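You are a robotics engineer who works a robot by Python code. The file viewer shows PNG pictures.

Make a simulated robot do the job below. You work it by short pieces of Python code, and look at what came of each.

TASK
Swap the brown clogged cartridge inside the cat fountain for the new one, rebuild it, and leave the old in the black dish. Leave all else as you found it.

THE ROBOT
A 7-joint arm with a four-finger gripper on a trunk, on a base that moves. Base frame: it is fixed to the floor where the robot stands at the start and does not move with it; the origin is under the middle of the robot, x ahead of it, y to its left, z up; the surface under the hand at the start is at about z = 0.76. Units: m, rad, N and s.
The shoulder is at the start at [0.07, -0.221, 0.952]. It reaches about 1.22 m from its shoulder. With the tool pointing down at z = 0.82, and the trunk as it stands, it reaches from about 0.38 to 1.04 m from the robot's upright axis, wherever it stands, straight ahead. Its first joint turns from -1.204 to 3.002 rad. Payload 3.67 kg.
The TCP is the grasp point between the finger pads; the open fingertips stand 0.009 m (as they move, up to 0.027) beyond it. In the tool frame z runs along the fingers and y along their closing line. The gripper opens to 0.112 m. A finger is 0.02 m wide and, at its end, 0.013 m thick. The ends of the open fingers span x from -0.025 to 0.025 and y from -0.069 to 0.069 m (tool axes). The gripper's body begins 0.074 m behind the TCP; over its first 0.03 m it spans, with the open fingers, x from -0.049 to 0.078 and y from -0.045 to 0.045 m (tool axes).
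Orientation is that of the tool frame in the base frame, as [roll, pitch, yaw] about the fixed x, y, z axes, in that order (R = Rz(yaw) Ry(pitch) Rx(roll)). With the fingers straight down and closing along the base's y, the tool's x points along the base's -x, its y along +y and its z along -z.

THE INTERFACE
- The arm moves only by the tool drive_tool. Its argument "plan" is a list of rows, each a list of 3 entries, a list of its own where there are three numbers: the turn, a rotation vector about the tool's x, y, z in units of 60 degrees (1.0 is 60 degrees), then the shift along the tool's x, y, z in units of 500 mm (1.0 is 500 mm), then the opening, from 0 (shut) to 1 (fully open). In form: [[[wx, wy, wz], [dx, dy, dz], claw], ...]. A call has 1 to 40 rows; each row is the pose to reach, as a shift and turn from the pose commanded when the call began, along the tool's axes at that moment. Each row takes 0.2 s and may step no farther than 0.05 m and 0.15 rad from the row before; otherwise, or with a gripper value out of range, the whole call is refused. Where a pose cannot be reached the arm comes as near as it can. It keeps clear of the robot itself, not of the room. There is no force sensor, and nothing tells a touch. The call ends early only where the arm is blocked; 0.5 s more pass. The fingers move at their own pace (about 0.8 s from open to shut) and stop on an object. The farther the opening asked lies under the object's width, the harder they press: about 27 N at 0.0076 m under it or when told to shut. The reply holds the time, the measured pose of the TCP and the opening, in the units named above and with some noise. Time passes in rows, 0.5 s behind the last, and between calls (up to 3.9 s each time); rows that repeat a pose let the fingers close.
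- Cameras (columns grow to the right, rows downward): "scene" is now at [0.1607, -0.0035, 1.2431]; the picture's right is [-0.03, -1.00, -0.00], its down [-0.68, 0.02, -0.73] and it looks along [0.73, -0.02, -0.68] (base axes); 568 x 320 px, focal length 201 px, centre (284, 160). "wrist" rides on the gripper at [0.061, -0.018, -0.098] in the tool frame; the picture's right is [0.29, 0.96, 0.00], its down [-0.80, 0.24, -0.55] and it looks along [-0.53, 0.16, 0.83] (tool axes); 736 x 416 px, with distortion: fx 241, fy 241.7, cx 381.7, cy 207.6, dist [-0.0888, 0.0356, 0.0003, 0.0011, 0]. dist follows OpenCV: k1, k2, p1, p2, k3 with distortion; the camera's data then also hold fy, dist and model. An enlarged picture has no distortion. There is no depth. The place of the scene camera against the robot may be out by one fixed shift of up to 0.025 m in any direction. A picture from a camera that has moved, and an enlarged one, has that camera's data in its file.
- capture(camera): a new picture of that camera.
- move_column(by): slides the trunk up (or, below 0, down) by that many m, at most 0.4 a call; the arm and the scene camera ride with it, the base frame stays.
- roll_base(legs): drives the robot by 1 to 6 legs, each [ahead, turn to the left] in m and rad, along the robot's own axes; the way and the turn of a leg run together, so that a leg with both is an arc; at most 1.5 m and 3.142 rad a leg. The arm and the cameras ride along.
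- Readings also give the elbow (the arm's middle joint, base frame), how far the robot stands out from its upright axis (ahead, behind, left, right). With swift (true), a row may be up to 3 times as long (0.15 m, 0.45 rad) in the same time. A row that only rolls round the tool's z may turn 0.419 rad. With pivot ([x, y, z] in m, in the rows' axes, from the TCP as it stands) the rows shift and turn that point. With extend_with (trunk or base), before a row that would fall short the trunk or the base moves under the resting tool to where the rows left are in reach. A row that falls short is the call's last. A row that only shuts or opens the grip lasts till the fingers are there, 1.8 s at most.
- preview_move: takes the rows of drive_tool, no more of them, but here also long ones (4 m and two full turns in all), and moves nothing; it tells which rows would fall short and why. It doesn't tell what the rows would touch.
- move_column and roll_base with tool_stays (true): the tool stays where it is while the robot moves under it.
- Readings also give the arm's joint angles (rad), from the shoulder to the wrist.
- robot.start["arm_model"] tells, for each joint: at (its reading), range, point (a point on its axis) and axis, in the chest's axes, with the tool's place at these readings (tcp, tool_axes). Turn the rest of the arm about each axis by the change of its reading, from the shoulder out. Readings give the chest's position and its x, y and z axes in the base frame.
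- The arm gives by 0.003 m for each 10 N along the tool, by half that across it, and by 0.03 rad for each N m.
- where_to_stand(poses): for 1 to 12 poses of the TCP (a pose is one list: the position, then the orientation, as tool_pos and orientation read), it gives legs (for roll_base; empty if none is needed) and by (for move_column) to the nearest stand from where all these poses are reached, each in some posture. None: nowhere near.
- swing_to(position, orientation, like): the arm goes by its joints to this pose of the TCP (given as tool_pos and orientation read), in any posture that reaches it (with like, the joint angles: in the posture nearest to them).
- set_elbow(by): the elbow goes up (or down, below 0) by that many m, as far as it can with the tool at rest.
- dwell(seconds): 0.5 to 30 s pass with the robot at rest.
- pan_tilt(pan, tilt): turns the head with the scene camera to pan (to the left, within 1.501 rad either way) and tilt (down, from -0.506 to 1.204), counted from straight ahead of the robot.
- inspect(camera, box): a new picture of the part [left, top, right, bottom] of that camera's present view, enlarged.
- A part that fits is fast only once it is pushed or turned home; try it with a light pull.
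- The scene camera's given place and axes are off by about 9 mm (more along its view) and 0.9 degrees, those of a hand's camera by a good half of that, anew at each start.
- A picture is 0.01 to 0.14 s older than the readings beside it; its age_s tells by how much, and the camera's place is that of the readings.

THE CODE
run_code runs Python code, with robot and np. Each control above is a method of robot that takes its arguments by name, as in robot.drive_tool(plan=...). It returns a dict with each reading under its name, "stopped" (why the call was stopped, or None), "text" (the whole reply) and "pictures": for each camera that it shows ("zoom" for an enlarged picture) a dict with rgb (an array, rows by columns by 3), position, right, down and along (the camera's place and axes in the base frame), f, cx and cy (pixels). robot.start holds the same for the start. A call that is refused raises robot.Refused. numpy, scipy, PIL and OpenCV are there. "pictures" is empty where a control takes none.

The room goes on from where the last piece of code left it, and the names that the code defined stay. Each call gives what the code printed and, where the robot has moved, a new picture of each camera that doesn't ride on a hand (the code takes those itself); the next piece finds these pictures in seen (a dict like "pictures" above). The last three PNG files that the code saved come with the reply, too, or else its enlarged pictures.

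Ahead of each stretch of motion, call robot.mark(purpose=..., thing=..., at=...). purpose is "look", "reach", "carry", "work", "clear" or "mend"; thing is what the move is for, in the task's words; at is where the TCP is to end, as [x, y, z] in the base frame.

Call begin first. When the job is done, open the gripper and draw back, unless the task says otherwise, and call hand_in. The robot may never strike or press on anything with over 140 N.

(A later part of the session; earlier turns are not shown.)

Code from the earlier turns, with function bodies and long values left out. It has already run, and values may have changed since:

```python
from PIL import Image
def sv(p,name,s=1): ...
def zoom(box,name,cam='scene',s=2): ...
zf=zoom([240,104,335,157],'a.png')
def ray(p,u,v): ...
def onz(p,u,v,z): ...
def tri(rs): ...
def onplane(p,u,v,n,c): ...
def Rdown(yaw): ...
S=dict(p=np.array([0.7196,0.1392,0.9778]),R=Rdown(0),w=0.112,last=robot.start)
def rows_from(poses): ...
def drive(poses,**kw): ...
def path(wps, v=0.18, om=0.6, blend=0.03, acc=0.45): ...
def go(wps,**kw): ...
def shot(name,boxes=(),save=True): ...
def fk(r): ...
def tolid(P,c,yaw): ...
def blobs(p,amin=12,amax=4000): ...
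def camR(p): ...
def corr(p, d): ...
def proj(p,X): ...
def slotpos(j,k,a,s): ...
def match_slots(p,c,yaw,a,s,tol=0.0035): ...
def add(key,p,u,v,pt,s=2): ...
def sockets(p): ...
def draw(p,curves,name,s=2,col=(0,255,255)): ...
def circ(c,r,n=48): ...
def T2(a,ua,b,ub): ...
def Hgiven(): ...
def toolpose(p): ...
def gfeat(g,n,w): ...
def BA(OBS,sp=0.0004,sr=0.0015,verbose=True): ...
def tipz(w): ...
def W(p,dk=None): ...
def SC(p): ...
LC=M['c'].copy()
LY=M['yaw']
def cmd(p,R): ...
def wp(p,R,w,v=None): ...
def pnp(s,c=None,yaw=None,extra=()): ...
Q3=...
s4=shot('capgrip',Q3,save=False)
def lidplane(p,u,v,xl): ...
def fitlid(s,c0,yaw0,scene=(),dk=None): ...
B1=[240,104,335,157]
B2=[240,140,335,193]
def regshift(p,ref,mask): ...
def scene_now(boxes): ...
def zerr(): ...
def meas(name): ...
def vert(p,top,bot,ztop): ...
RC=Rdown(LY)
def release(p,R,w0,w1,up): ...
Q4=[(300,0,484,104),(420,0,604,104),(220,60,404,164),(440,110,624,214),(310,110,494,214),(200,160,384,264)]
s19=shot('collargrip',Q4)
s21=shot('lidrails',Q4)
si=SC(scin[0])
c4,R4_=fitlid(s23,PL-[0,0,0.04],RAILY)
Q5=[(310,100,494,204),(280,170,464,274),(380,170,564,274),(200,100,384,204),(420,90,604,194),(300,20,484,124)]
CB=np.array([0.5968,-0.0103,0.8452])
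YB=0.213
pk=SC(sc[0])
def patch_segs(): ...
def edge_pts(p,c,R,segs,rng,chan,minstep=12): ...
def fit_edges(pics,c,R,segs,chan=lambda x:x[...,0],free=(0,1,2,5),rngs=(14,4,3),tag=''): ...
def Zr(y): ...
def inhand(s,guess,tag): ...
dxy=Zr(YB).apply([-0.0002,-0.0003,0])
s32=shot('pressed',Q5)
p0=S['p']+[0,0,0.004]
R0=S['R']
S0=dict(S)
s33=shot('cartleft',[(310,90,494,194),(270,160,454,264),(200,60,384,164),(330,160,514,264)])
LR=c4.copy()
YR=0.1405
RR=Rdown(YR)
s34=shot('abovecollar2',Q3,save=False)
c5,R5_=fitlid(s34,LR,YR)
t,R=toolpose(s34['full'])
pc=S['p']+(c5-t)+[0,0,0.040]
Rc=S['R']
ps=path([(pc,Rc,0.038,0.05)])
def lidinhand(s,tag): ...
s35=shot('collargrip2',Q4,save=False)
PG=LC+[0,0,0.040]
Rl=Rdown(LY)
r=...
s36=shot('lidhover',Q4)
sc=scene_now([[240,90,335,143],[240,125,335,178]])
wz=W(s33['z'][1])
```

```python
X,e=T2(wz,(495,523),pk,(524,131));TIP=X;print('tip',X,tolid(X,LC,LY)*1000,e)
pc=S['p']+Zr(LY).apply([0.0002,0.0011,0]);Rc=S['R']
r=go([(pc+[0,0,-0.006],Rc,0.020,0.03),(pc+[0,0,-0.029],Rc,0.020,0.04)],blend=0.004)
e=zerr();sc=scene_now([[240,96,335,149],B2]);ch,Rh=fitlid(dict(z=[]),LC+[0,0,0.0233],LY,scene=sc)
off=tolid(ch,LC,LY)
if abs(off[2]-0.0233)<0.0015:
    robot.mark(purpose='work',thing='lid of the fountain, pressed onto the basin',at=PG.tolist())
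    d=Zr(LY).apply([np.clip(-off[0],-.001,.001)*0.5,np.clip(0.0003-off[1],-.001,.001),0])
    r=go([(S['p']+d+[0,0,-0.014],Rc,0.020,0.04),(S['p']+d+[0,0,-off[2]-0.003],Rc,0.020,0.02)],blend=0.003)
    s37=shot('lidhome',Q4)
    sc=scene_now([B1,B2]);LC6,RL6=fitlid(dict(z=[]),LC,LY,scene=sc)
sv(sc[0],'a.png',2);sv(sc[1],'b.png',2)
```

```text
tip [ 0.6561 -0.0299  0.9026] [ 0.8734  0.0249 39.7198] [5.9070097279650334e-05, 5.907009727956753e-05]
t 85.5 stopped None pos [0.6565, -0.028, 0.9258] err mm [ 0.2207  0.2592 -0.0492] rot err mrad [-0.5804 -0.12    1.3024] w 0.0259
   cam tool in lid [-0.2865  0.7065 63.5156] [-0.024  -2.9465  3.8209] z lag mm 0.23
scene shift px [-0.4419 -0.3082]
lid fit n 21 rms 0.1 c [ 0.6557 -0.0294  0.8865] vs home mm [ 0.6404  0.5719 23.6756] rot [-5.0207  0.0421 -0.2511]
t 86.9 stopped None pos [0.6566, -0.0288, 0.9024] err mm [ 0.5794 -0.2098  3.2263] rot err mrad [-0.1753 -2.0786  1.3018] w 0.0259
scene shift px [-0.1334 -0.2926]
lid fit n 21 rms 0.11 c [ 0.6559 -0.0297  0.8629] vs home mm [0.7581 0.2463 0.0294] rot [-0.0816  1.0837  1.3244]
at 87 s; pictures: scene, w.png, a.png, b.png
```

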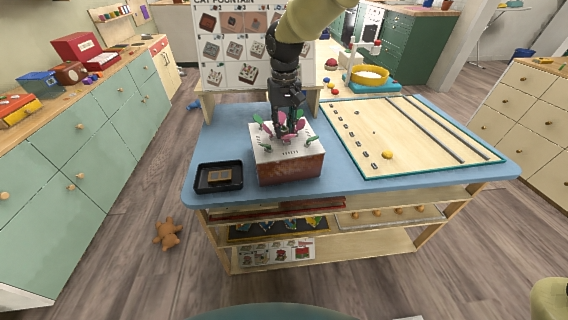

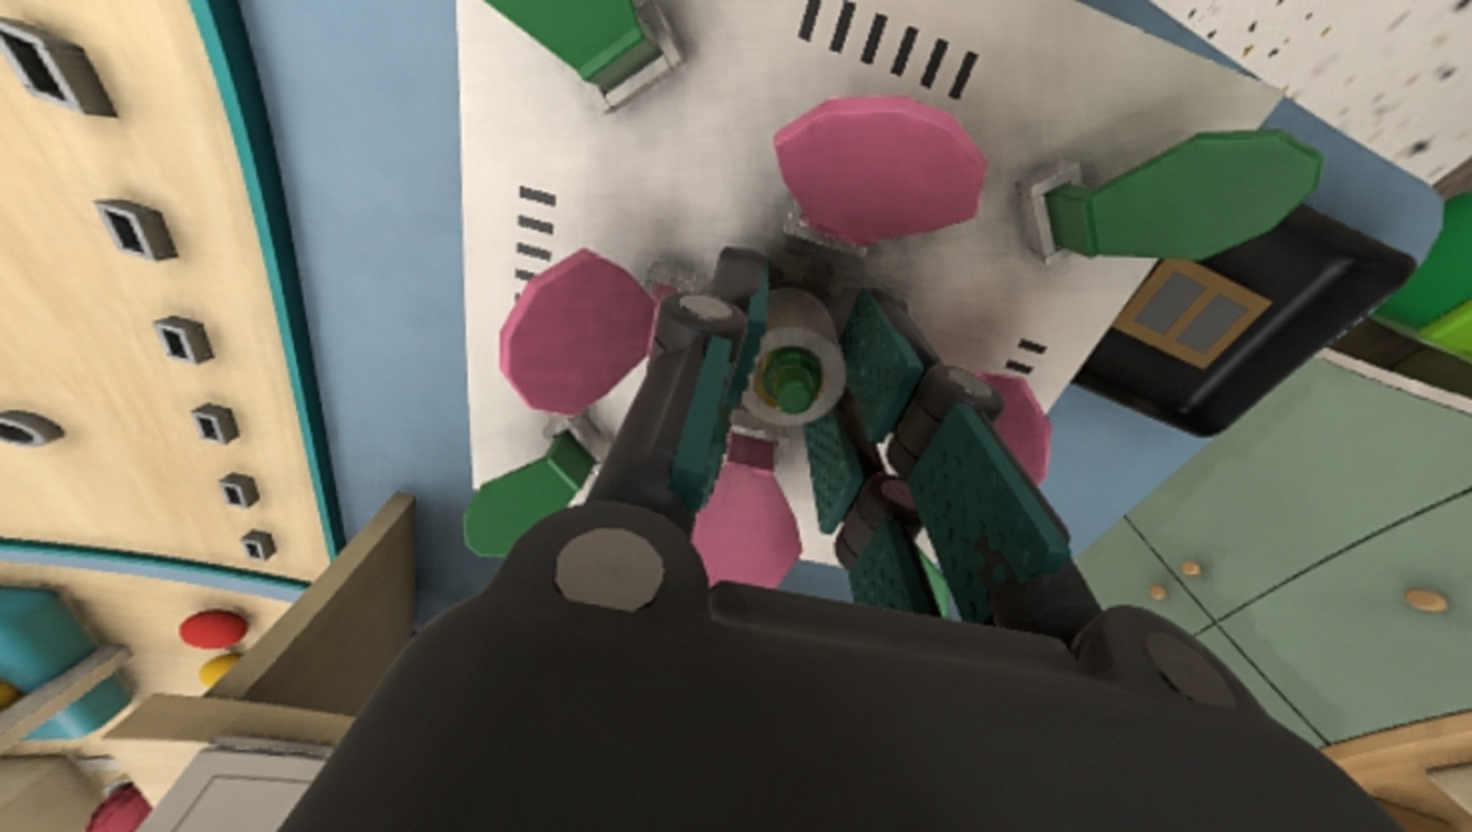

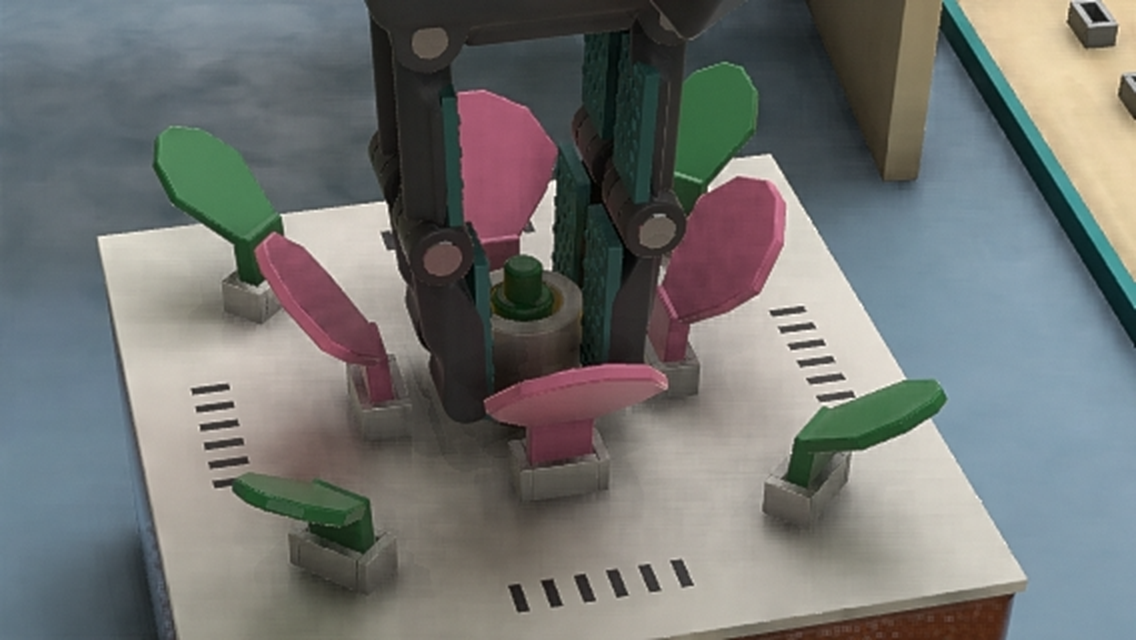

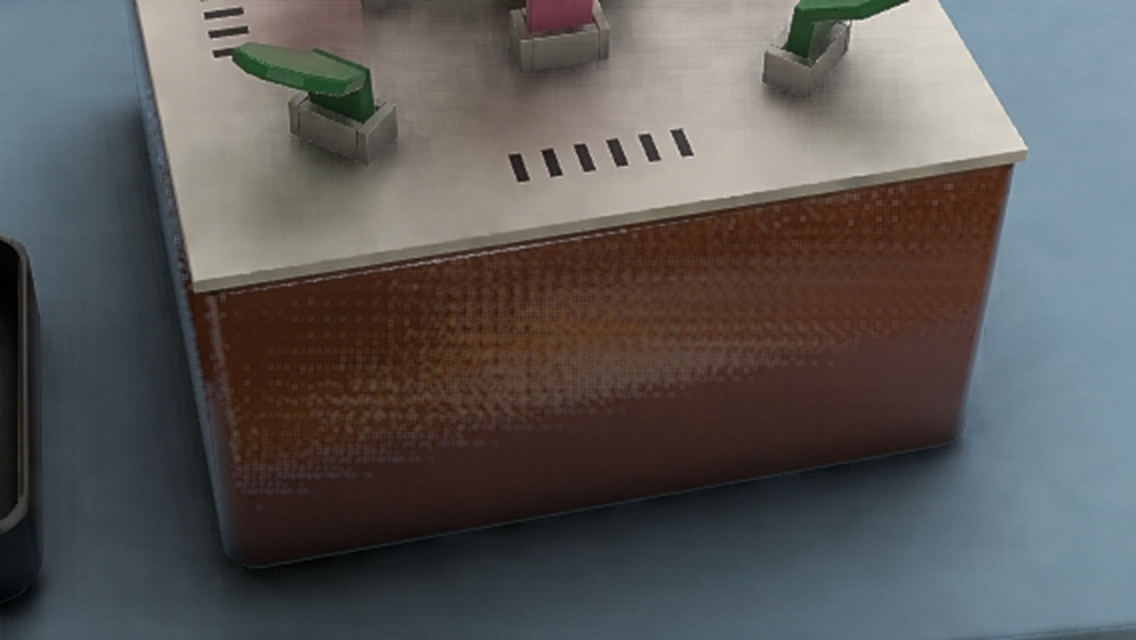

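```python
robot.mark(purpose='clear',thing='lid of the fountain',at=[LC[0],LC[1],0.975])
p0=S['p']+[0,0,0.0032];R0=S['R'];S0=dict(S);S['p']=p0;S['w']=0.038
ps=path([(p0+[0,0,0.07],R0,0.038,0.1)]);S.update(S0)
r=drive([(p0,R0,0.020),(p0,R0,0.031),(p0,R0,0.038)]+ps)
s38=shot('lidleft2',Q3+[(330,100,453,170)],save=False);sv(s38['z'][-1],'b.png',2)
def circ_segs(r,z,a0=0,a1=360,n=12):
    t=np.radians(np.linspace(a0,a1,n+1));P=np.c_[r*np.cos(t),r*np.sin(t),z+0*t];return [(P[i],P[i+1]) for i in range(n)]
BIAS=dict(p=np.array([-0.0007,-0.0002,0.0]),r=np.zeros(3))
PCAP=np.array([0.665,-0.394,0.7955])
robot.mark(purpose='reach',thing='yellow cap of the fountain',at=PCAP.tolist())
r=go([wp([0.657,-0.08,0.985],Rl,0.038,0.18),wp([0.659,-0.19,0.98],Rl,0.047,0.22),wp(PCAP+[0,0.01,0.09],RC,0.047,0.22),wp(PCAP+[0,0,0.06],RC,0.047,0.12),wp(PCAP+[0,0,0.028],RC,0.047,0.08)],blend=0.03)
s39=shot('abovecap2',[(310,110,494,214)],save=False);t,R=toolpose(s39['full']);print(t,(t-S['p'])*1000)
draw(W(s39['z'][0]),[circ([0.665,-0.394,0.766],0.018),circ([0.665,-0.394,0.776],0.018)],'a.png')
```

```text
t 89.4 stopped None pos [0.6574, -0.0299, 0.9734] err mm [ 1.3794 -1.3098  1.0263] rot err mrad [ 1.9647 -1.636   1.304 ] w 0.0376
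t 92.5 stopped None pos [0.6651, -0.3944, 0.8237] err mm [-0.6 -0.6  0.2] rot err mrad [1.5596 0.3226 1.3024] w 0.0465
[ 0.6647 -0.3948  0.8231] [-0.9944 -0.9964 -0.4491]
at 93 s; pictures: scene, b.png, a.png
```

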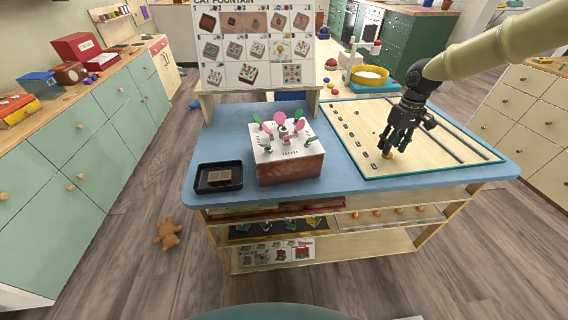

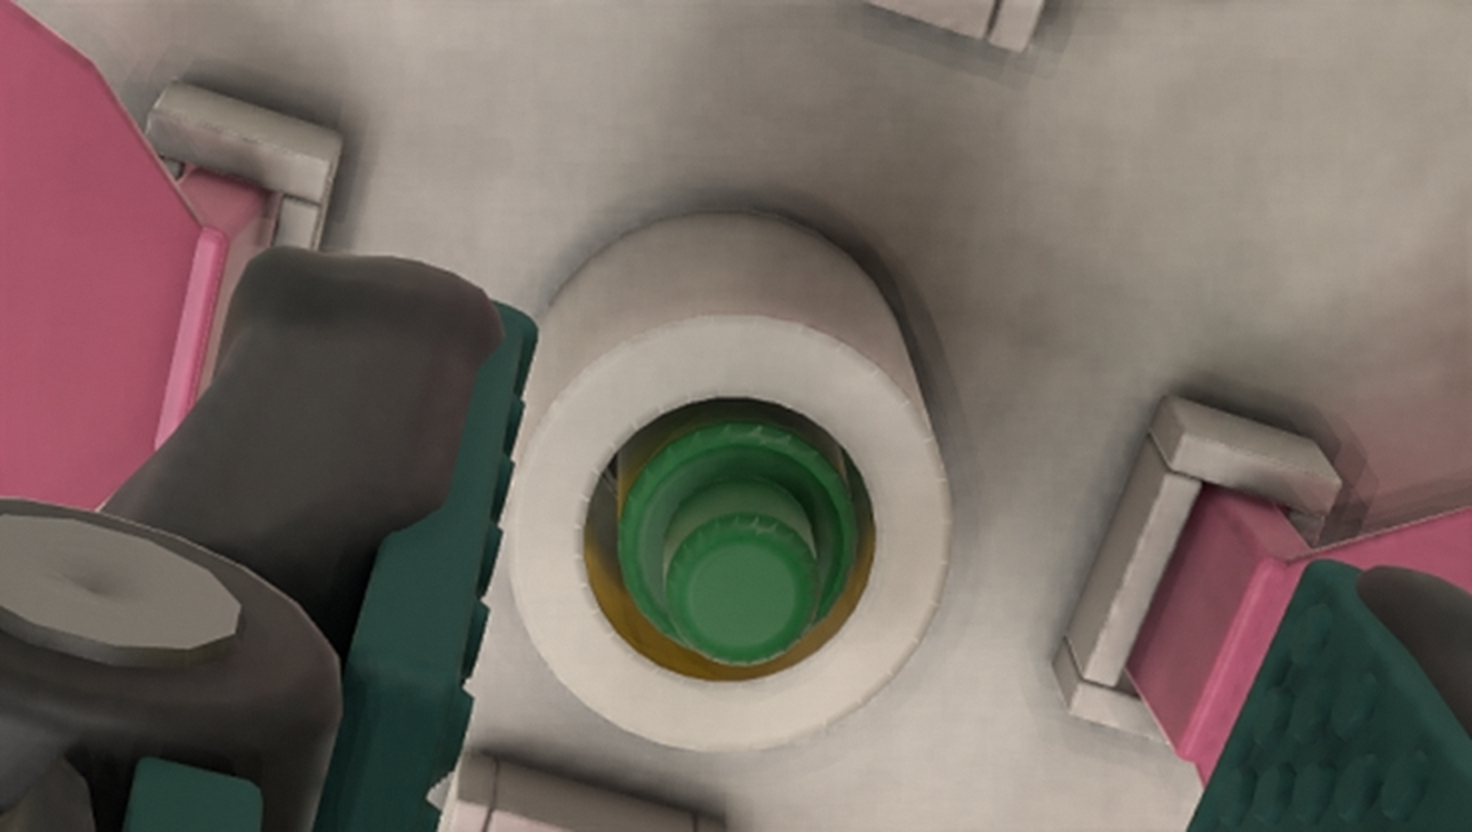

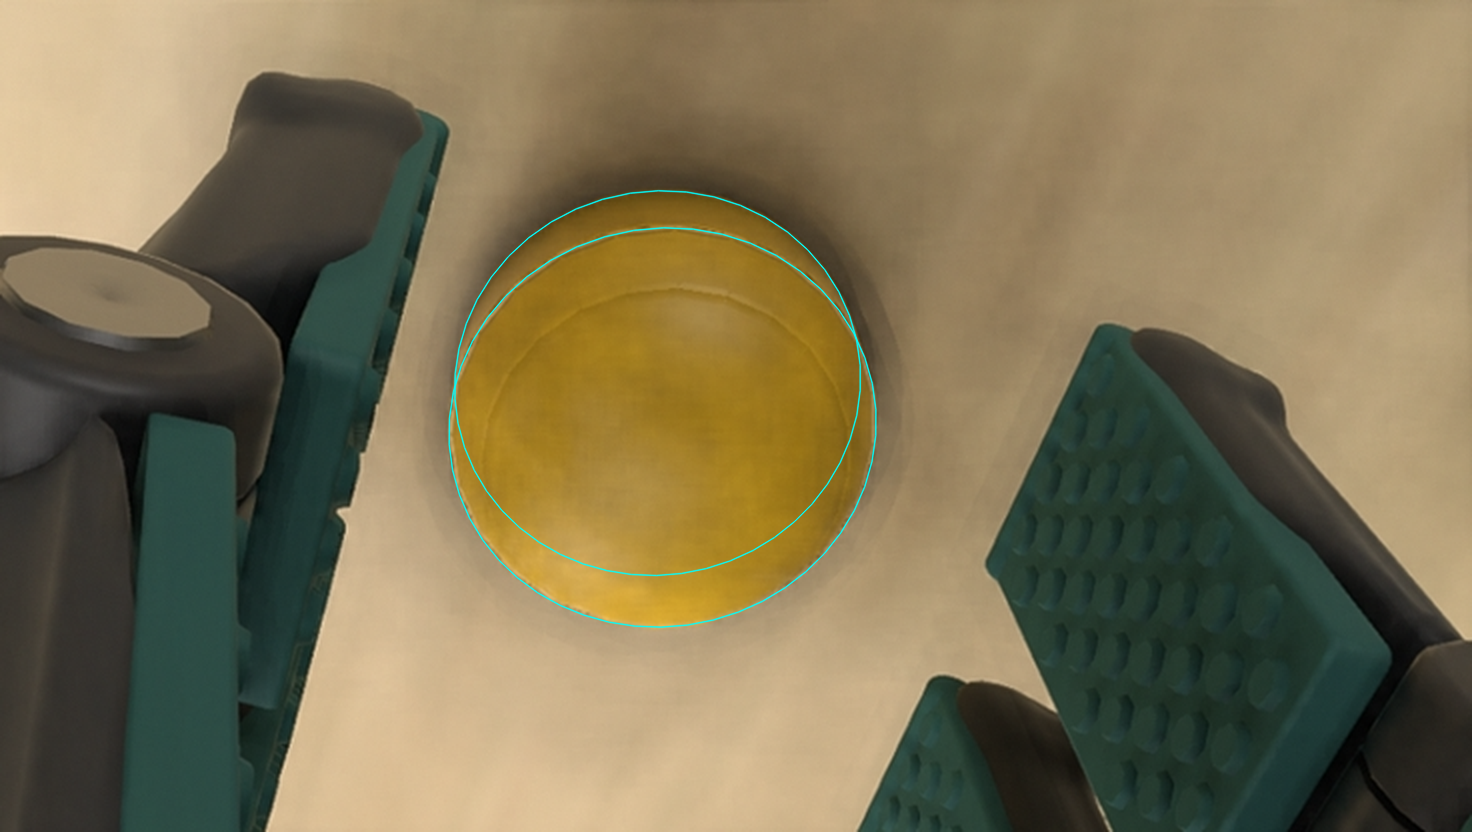

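```python
LY6=RL6.as_euler('xyz')[2]
t8,R8=pnp(s38,LC6,LY6);wz=W(s38['z'][-1],s38['dk'])
TIPL=onz(wz,741/2-.25,592/2-.25,LC6[2]+0.0392);print('tip',TIPL,tolid(TIPL,LC6,LY6)*1000,'collar',tolid(onz(wz,730/2-.25,539/2-.25,LC6[2]+0.030),LC6,LY6)*1000,'shoulder',tolid(onz(wz,738/2-.25,538/2-.25,LC6[2]+0.0305),LC6,LY6)*1000)
draw(wz,[circ(TIPL,0.005),circ([TIPL[0],TIPL[1],LC6[2]+0.0305],0.008),circ(LC6+[0,0,0.03],0.01)],'a.png')
pc=S['p']+(PCAP-t);Rc=S['R']
ps=path([(pc,Rc,0.047,0.06)])
r=drive(ps+[(pc,Rc,0.047),(pc,Rc,0.038),(pc,Rc,0.027),(pc,Rc,0.027)])
assert 0.031<r['width']<0.037
def capinhand(s,k,tag):
    t,R=toolpose(s['full']);segs=circ_segs(0.018,0,140,220,6)+circ_segs(0.018,0.010,140,220,6)+circ_segs(0.018,0.010,-40,40,6)
    c,Rr=fit_edges([W(s['z'][k])],t+R.apply([0,0,0.0295]),R*Rdown(0).inv(),segs,chan=lambda x:x[...,0]-x[...,2]+0.3*x[...,1],free=(0,1,2),rngs=(6,3),tag=tag)
    rel=R.inv().apply(c-t);print('   cap in hand',rel*1000);return rel
capinhand(s4,5,'first grip')
s40=shot('capgrip2',Q3,save=False);relc=capinhand(s40,5,'second grip')
BIAS=dict(p=np.array([-0.0005,-0.0007,0.0]),r=np.zeros(3))
RT=Rdown(LY+0.22);PT=np.array([TIPL[0],TIPL[1],LC[2]+0.0608])
robot.mark(purpose='carry',thing='yellow cap, back onto the tube',at=PT.tolist())
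r=go([(pc+[0,0,0.035],Rc,0.027,0.12),wp(PCAP+[0,0.02,0.12],RC,0.027,0.2),wp([0.657,-0.2,0.988],Rdown(LY+0.12),0.027,0.2),wp([PT[0],PT[1],0.988],RT,0.027,0.2),wp(PT+[0,0,0.0135],RT,0.027,0.07)],blend=0.035)
s41=shot('caphover',Q3);t,R=pnp(s41,LC6,LY6);relc=capinhand(s41,5,'hover')
cc=t+R.apply(relc);print('cap bottom vs tip mm',(cc-TIPL)*1000)
sc=scene_now([[262,108,308,134]]);sv(sc[0],'b.png',2)
```

```text
pnp n 20 10 rms 0.28 dk [ 0.0895  0.2739  0.1836 -0.5115 -2.0386  2.2243] tool [ 0.6562 -0.0299  0.9727] in lid mm [  0.2727  -0.3191 109.8384] rot vs lid [ 2.4496 -2.5529  1.1701]
   bias p [ 0.2095 -1.3495  0.3433] r [ 2.4479 -2.5546  2.4946]
tip [ 0.6554 -0.0295  0.9021] [-0.4085  0.2768 39.2   ] collar [-0.5583 -0.1564 30.    ] shoulder [-0.9373  0.2592 30.5   ]
t 94.7 stopped None pos [0.665, -0.3921, 0.7955] err mm [-0.9944  0.9036 -0.4491] rot err mrad [1.1546 2.2811 1.3008] w 0.0341
first grip n 126 med res 0.27 c [ 0.6556 -0.0295  0.8948] rpy [ 0.0034 -0.0052  0.2016]
   cap in hand [-0.4002 -0.1023 28.7654]
second grip n 149 med res 0.79 c [ 0.6656 -0.3929  0.7663] rpy [0.0016 0.0009 0.208 ]
   cap in hand [-0.2044  0.2792 28.7254]
t 98.8 stopped None pos [0.6554, -0.0283, 0.938] err mm [-0.5422  0.4947  0.8508] rot err mrad [ 3.1855 -0.758   0.305 ] w 0.0341
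pnp n 15 9 rms 0.27 dk [-0.38   -0.2699  0.0288 -0.0836 -1.1879  1.2326] tool [ 0.6547 -0.0296  0.938 ] in lid mm [-1.1456  0.2744 75.1231] rot vs lid [  3.9023  -4.4829 218.3403]
   bias p [-1.2213 -0.852   0.8525] r [ 4.3595 -4.0223 -0.3345]
hover n 135 med res 0.21 c [ 0.655  -0.0289  0.9083] rpy [ 0.0026 -0.0053  0.4246]
   cap in hand [-0.3024 -0.0811 29.9124]
cap bottom vs tip mm [-0.2919  0.0285  6.0127]
scene shift px [-0.1335  0.1392]
at 99 s; pictures: scene, a.png, w.png, b.png
```

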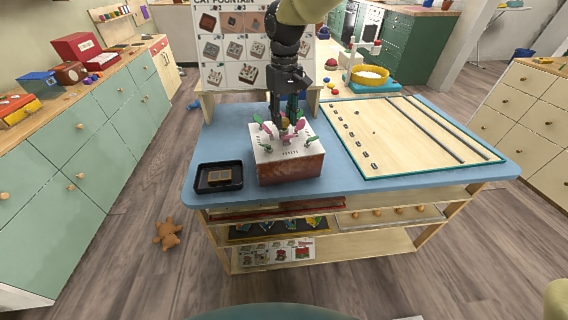

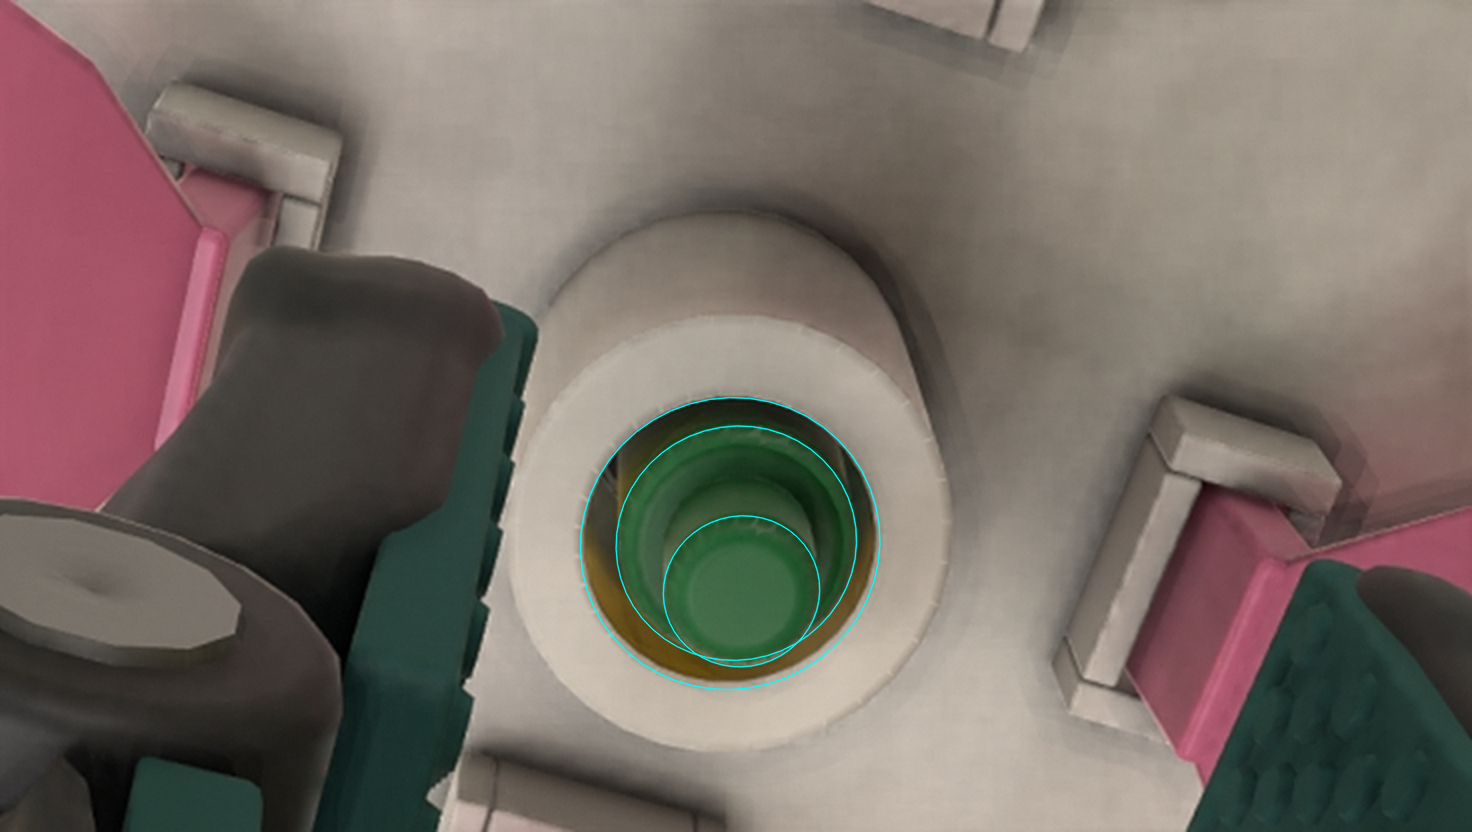

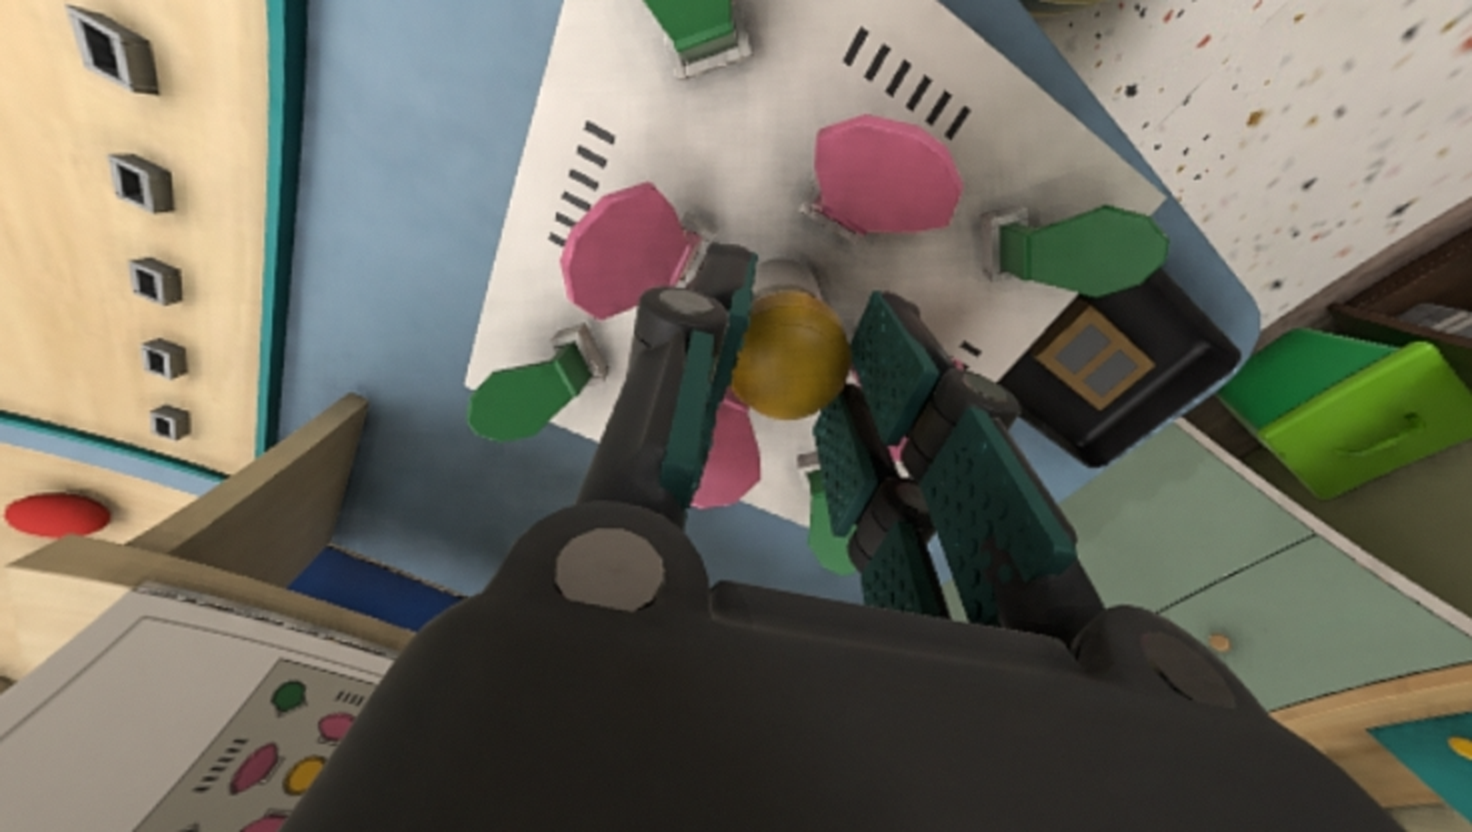

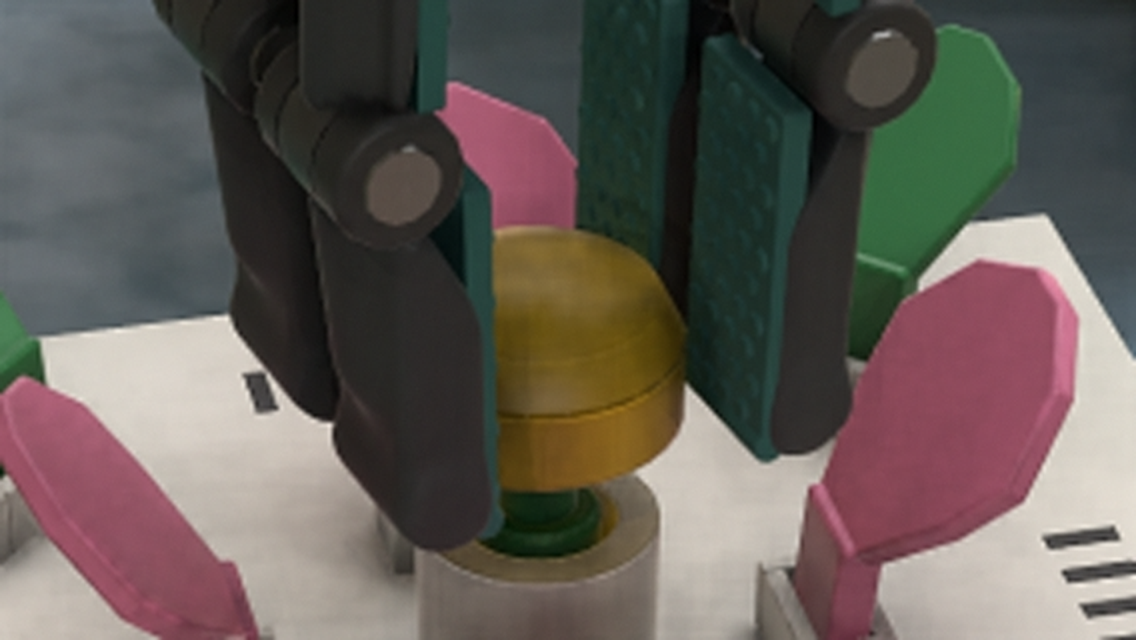

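```python
robot.mark(purpose='work',thing='yellow cap, pressed home on the tube',at=PT.tolist())
pc=S['p']+[0.0002,0,0];Rc=S['R']
def atz(zmm): q=pc.copy();q[2]=LC[2]+zmm/1000;return q
r=go([(atz(66),Rc,0.027,0.02),(atz(56),Rc,0.027,0.015)],blend=0.001)
s42=shot('cappress',Q3,save=False);t,R=pnp(s42,LC6,LY6);relc=capinhand(s42,5,'pressed');print('cap bottom above lid',(t+R.apply(relc)-LC6)*1000)
sc=scene_now([B1])
a=zf['rgb'][85:185,205:325];b=sc[0]['rgb'][85:185,205:325]
Image.fromarray(np.hstack([a,b])).resize((1440,600),Image.LANCZOS).save('a.png')
a=s4['z'][5]['rgb'];b=s42['z'][5]['rgb']
Image.fromarray(np.hstack([a[90:416,220:480],b[90:416,220:480]])).resize((1300,815),Image.LANCZOS).save('b.png')
```

```text
t 100.2 stopped None pos [0.6563, -0.0288, 0.9235] err mm [ 0.1578 -0.0053  4.6508] rot err mrad [ 5.1501 -7.5507  0.3096] w 0.0341
pnp n 14 9 rms 0.29 dk [-0.1462  0.0741 -0.0896 -0.0472 -2.179   1.9216] tool [ 0.6554 -0.0296  0.9243] in lid mm [-0.4915  0.1968 61.4521] rot vs lid [  4.261   -6.8545 217.8716]
   bias p [-0.765  -0.7952  5.4815] r [ 4.9736 -6.336  -0.8027]
pressed n 144 med res 0.32 c [ 0.6551 -0.0297  0.8967] rpy [ 0.0026 -0.0076  0.4253]
   cap in hand [ 0.4334 -0.448  27.5468]
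cap bottom above lid [-0.5581 -0.3566 33.9019]
scene shift px [-0.0192  0.0873]
at 100 s; pictures: scene, a.png, b.png
```

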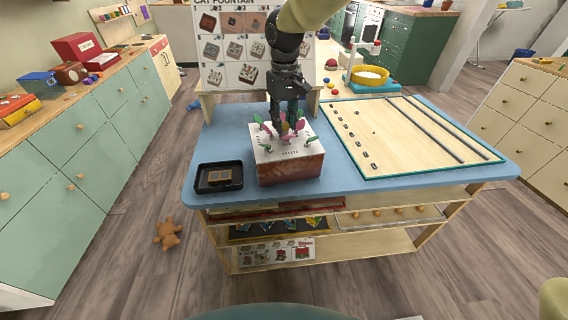

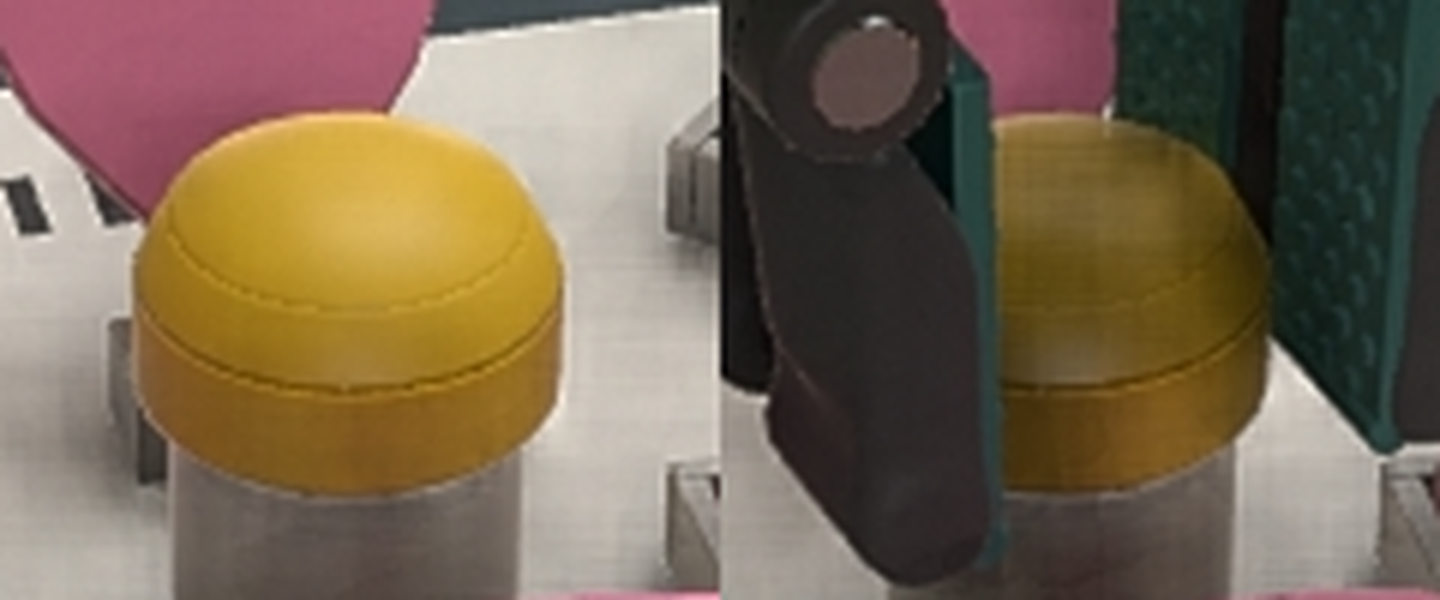

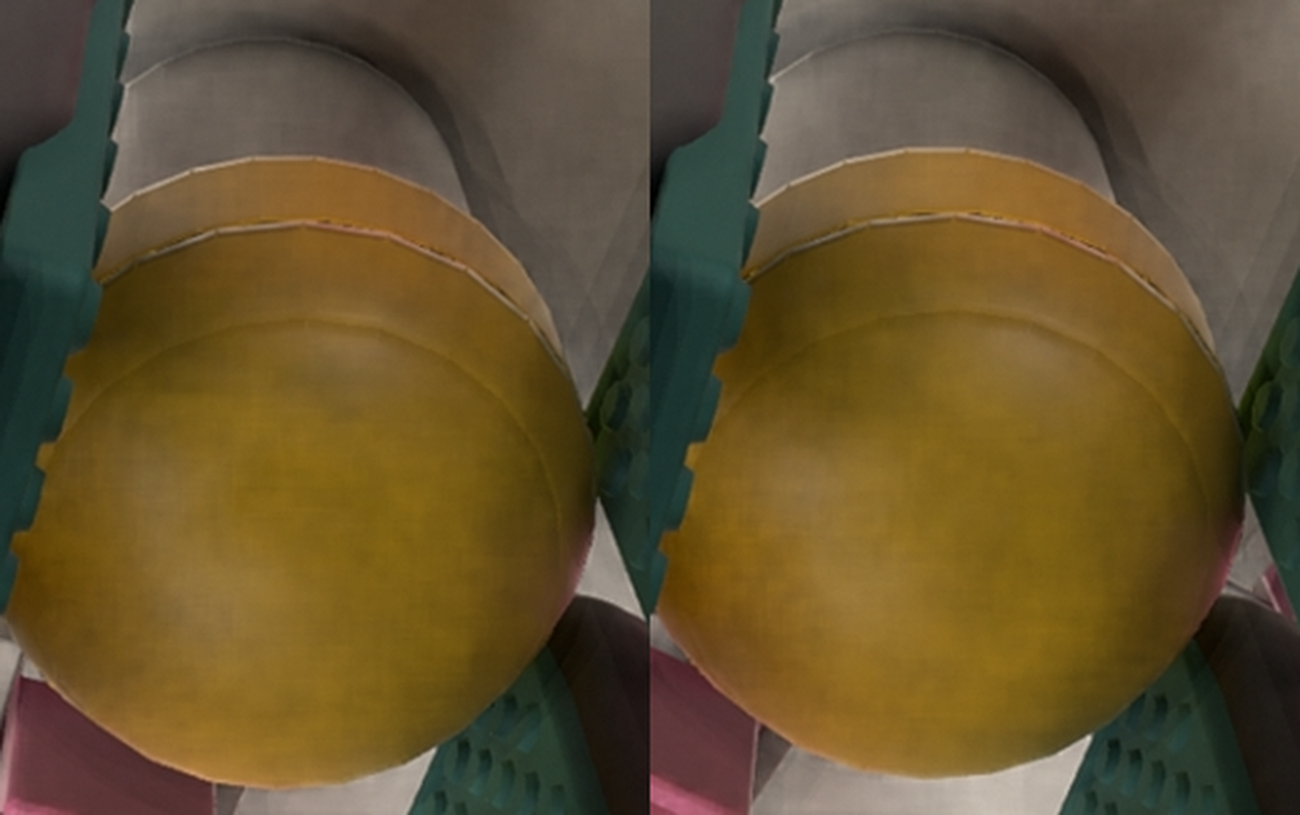

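```python
robot.mark(purpose='work',thing='yellow cap, turned back and tried with a light pull',at=(PT+[0,0,0.011]).tolist())
r=go([(atz(60),Rdown(LY+0.20),0.027,0.02),(atz(60),Rdown(LY-0.025),0.027,0.02),(atz(62),Rdown(LY),0.027,0.02),(atz(72.5),Rdown(LY),0.027,0.02)],om=0.3,blend=0.001)
s43=shot('captest',Q3,save=False);t,R=pnp(s43,LC6,LY6)
sc=scene_now([[262,108,308,134],B1]);sv(sc[0],'a.png',2);fitlid(dict(z=[]),LC,LY,scene=sc[1:])
```

```text
t 102.5 stopped None pos [0.6556, -0.0284, 0.9349] err mm [-0.5422  0.3947 -0.4492] rot err mrad [ 0.9836 -1.8395 -0.697 ] w 0.0341
pnp n 15 8 rms 0.3 dk [-0.4513 -0.0198  1.132  -0.4634 -1.703   1.592 ] tool [ 0.6557 -0.0292  0.9352] in lid mm [-0.1393  0.5465 72.331 ] rot vs lid [ 0.3654 -2.6789 -2.2041]
   bias p [-0.4913 -0.3812 -0.1396] r [ 0.3636 -2.6792 -0.8796]
scene shift px [-0.0568 -0.3676]
lid fit n 16 rms 0.13 c [ 0.6557 -0.0297  0.8632] vs home mm [0.533  0.2561 0.3198] rot [0.0295 1.6    1.3227]
at 103 s; pictures: scene, a.png
```

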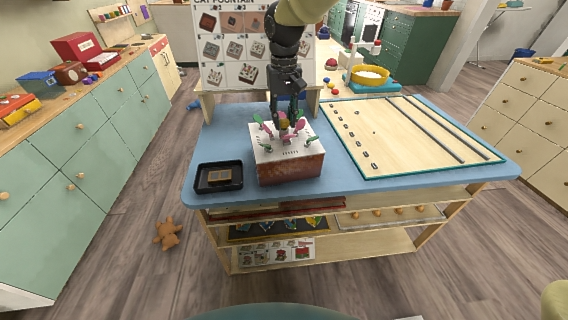

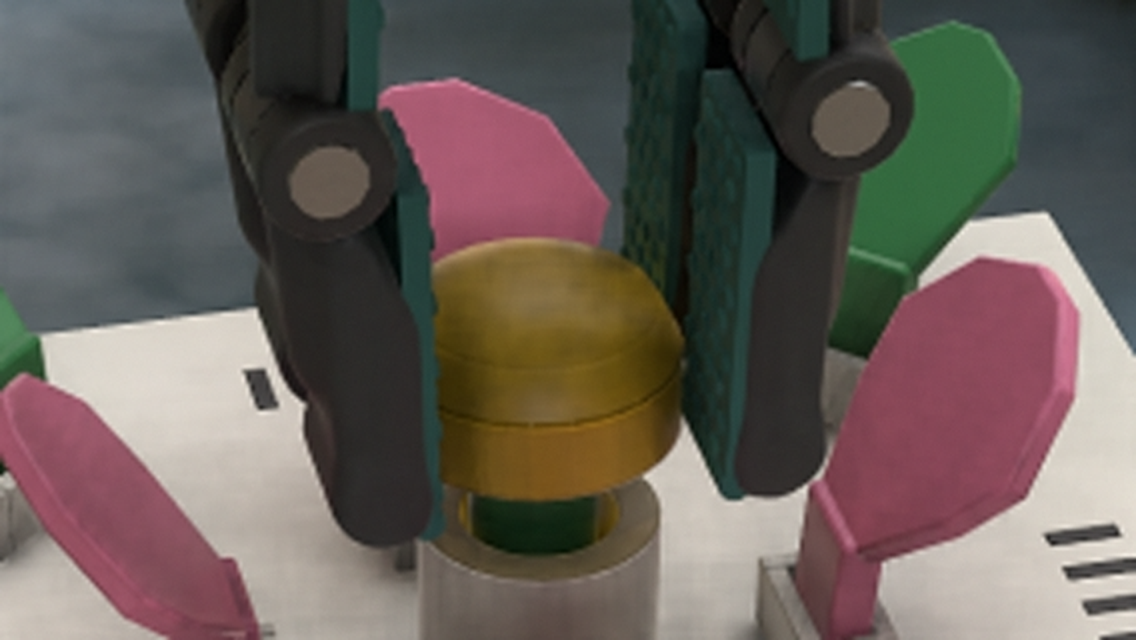

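```python
robot.mark(purpose='work',thing='yellow cap, pressed home',at=PT.tolist())
pc=pc+[-0.0001,-0.0004,0]
r=go([(atz(64),Rdown(LY),0.027,0.02),(atz(55.5),Rdown(LY),0.027,0.015)],blend=0.001)
s44=shot('cappress2',Q3,save=False);t,R=pnp(s44,LC6,LY6)
sc=scene_now([B1]);fitlid(dict(z=[]),LC,LY,scene=sc)
a=zf['rgb'][85:185,205:325];b=sc[0]['rgb'][85:185,205:325]
Image.fromarray(np.hstack([a,b])).resize((1440,600),Image.LANCZOS).save('a.png')
```

```text
t 103.9 stopped None pos [0.6553, -0.0295, 0.9233] err mm [-0.7422 -0.3053  4.9508] rot err mrad [ 0.0242 -3.0579 -0.6985] w 0.0341
pnp n 16 9 rms 0.41 dk [ 0.3886 -0.6891 -0.3675  0.1737 -2.8286  1.98  ] tool [ 0.6551 -0.0302  0.9242] in lid mm [-0.8827 -0.3072 61.3426] rot vs lid [ 1.7693 -4.3882 -2.2314]
   bias p [-0.9457 -0.9682  5.872 ] r [ 1.7664 -4.3894 -0.9069]
scene shift px [-0.0334 -0.29  ]
lid fit n 14 rms 0.08 c [ 0.6562 -0.0296  0.8625] vs home mm [ 1.0992  0.2116 -0.3629] rot [0.2537 1.7636 1.6267]
at 104 s; pictures: scene, a.png
```

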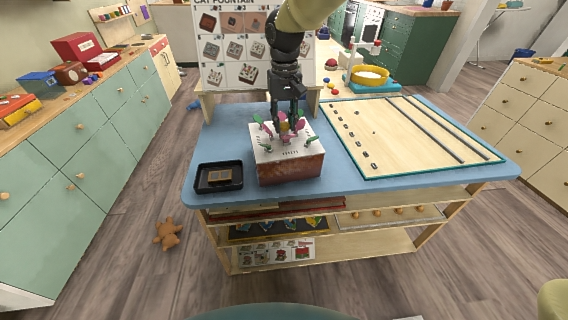

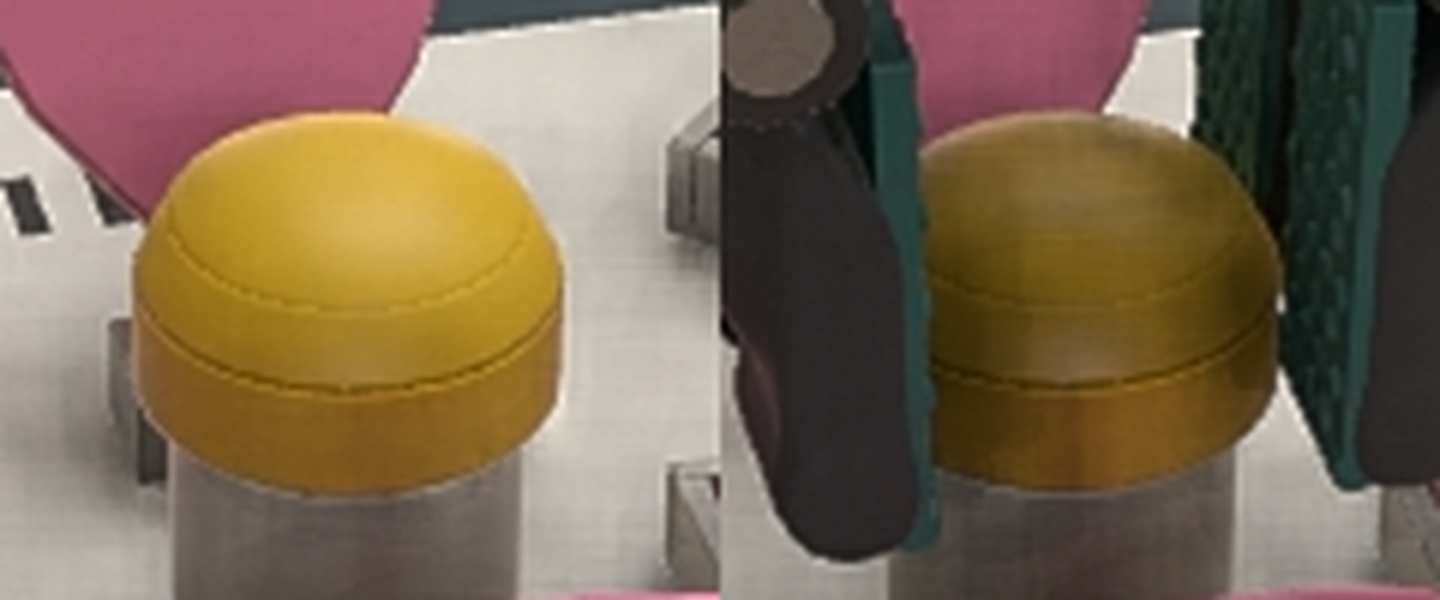

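```python
robot.mark(purpose='clear',thing='yellow cap and the rebuilt fountain',at=[0.60,-0.12,1.06])
p0=atz(59.5);R0=Rdown(LY);S0=dict(S);S['p']=p0;S['w']=0.047
ps=path([(atz(125),R0,0.047,0.1),([0.645,-0.045,1.025],R0,0.075,0.15),([0.60,-0.12,1.06],R0,0.112,0.15)]);S.update(S0)
r=drive([(p0,R0,0.027),(p0,R0,0.039),(p0,R0,0.047)]+ps)
sc=scene_now([B1,B2]);fitlid(dict(z=[]),LC,LY,scene=sc)
Image.fromarray(np.vstack([zf['rgb'],sc[0]['rgb']])).resize((1136,1280),Image.LANCZOS).save('a.png')
zoom([175,130,340,223],'b.png')
s45=shot('end')
```

```text
t 107.4 stopped None pos [0.5991, -0.1208, 1.061] err mm [-0.9 -0.8  1. ] rot err mrad [0.3784 1.0991 0.3021] w 0.1117
scene shift px [-0.0659  0.7045]
lid fit n 25 rms 0.14 c [ 0.656  -0.0296  0.8627] vs home mm [ 0.882  0.256 -0.103] rot [-0.1304  0.2401  1.2992]
at 107 s; pictures: scene, a.png, b.png, w.png
```

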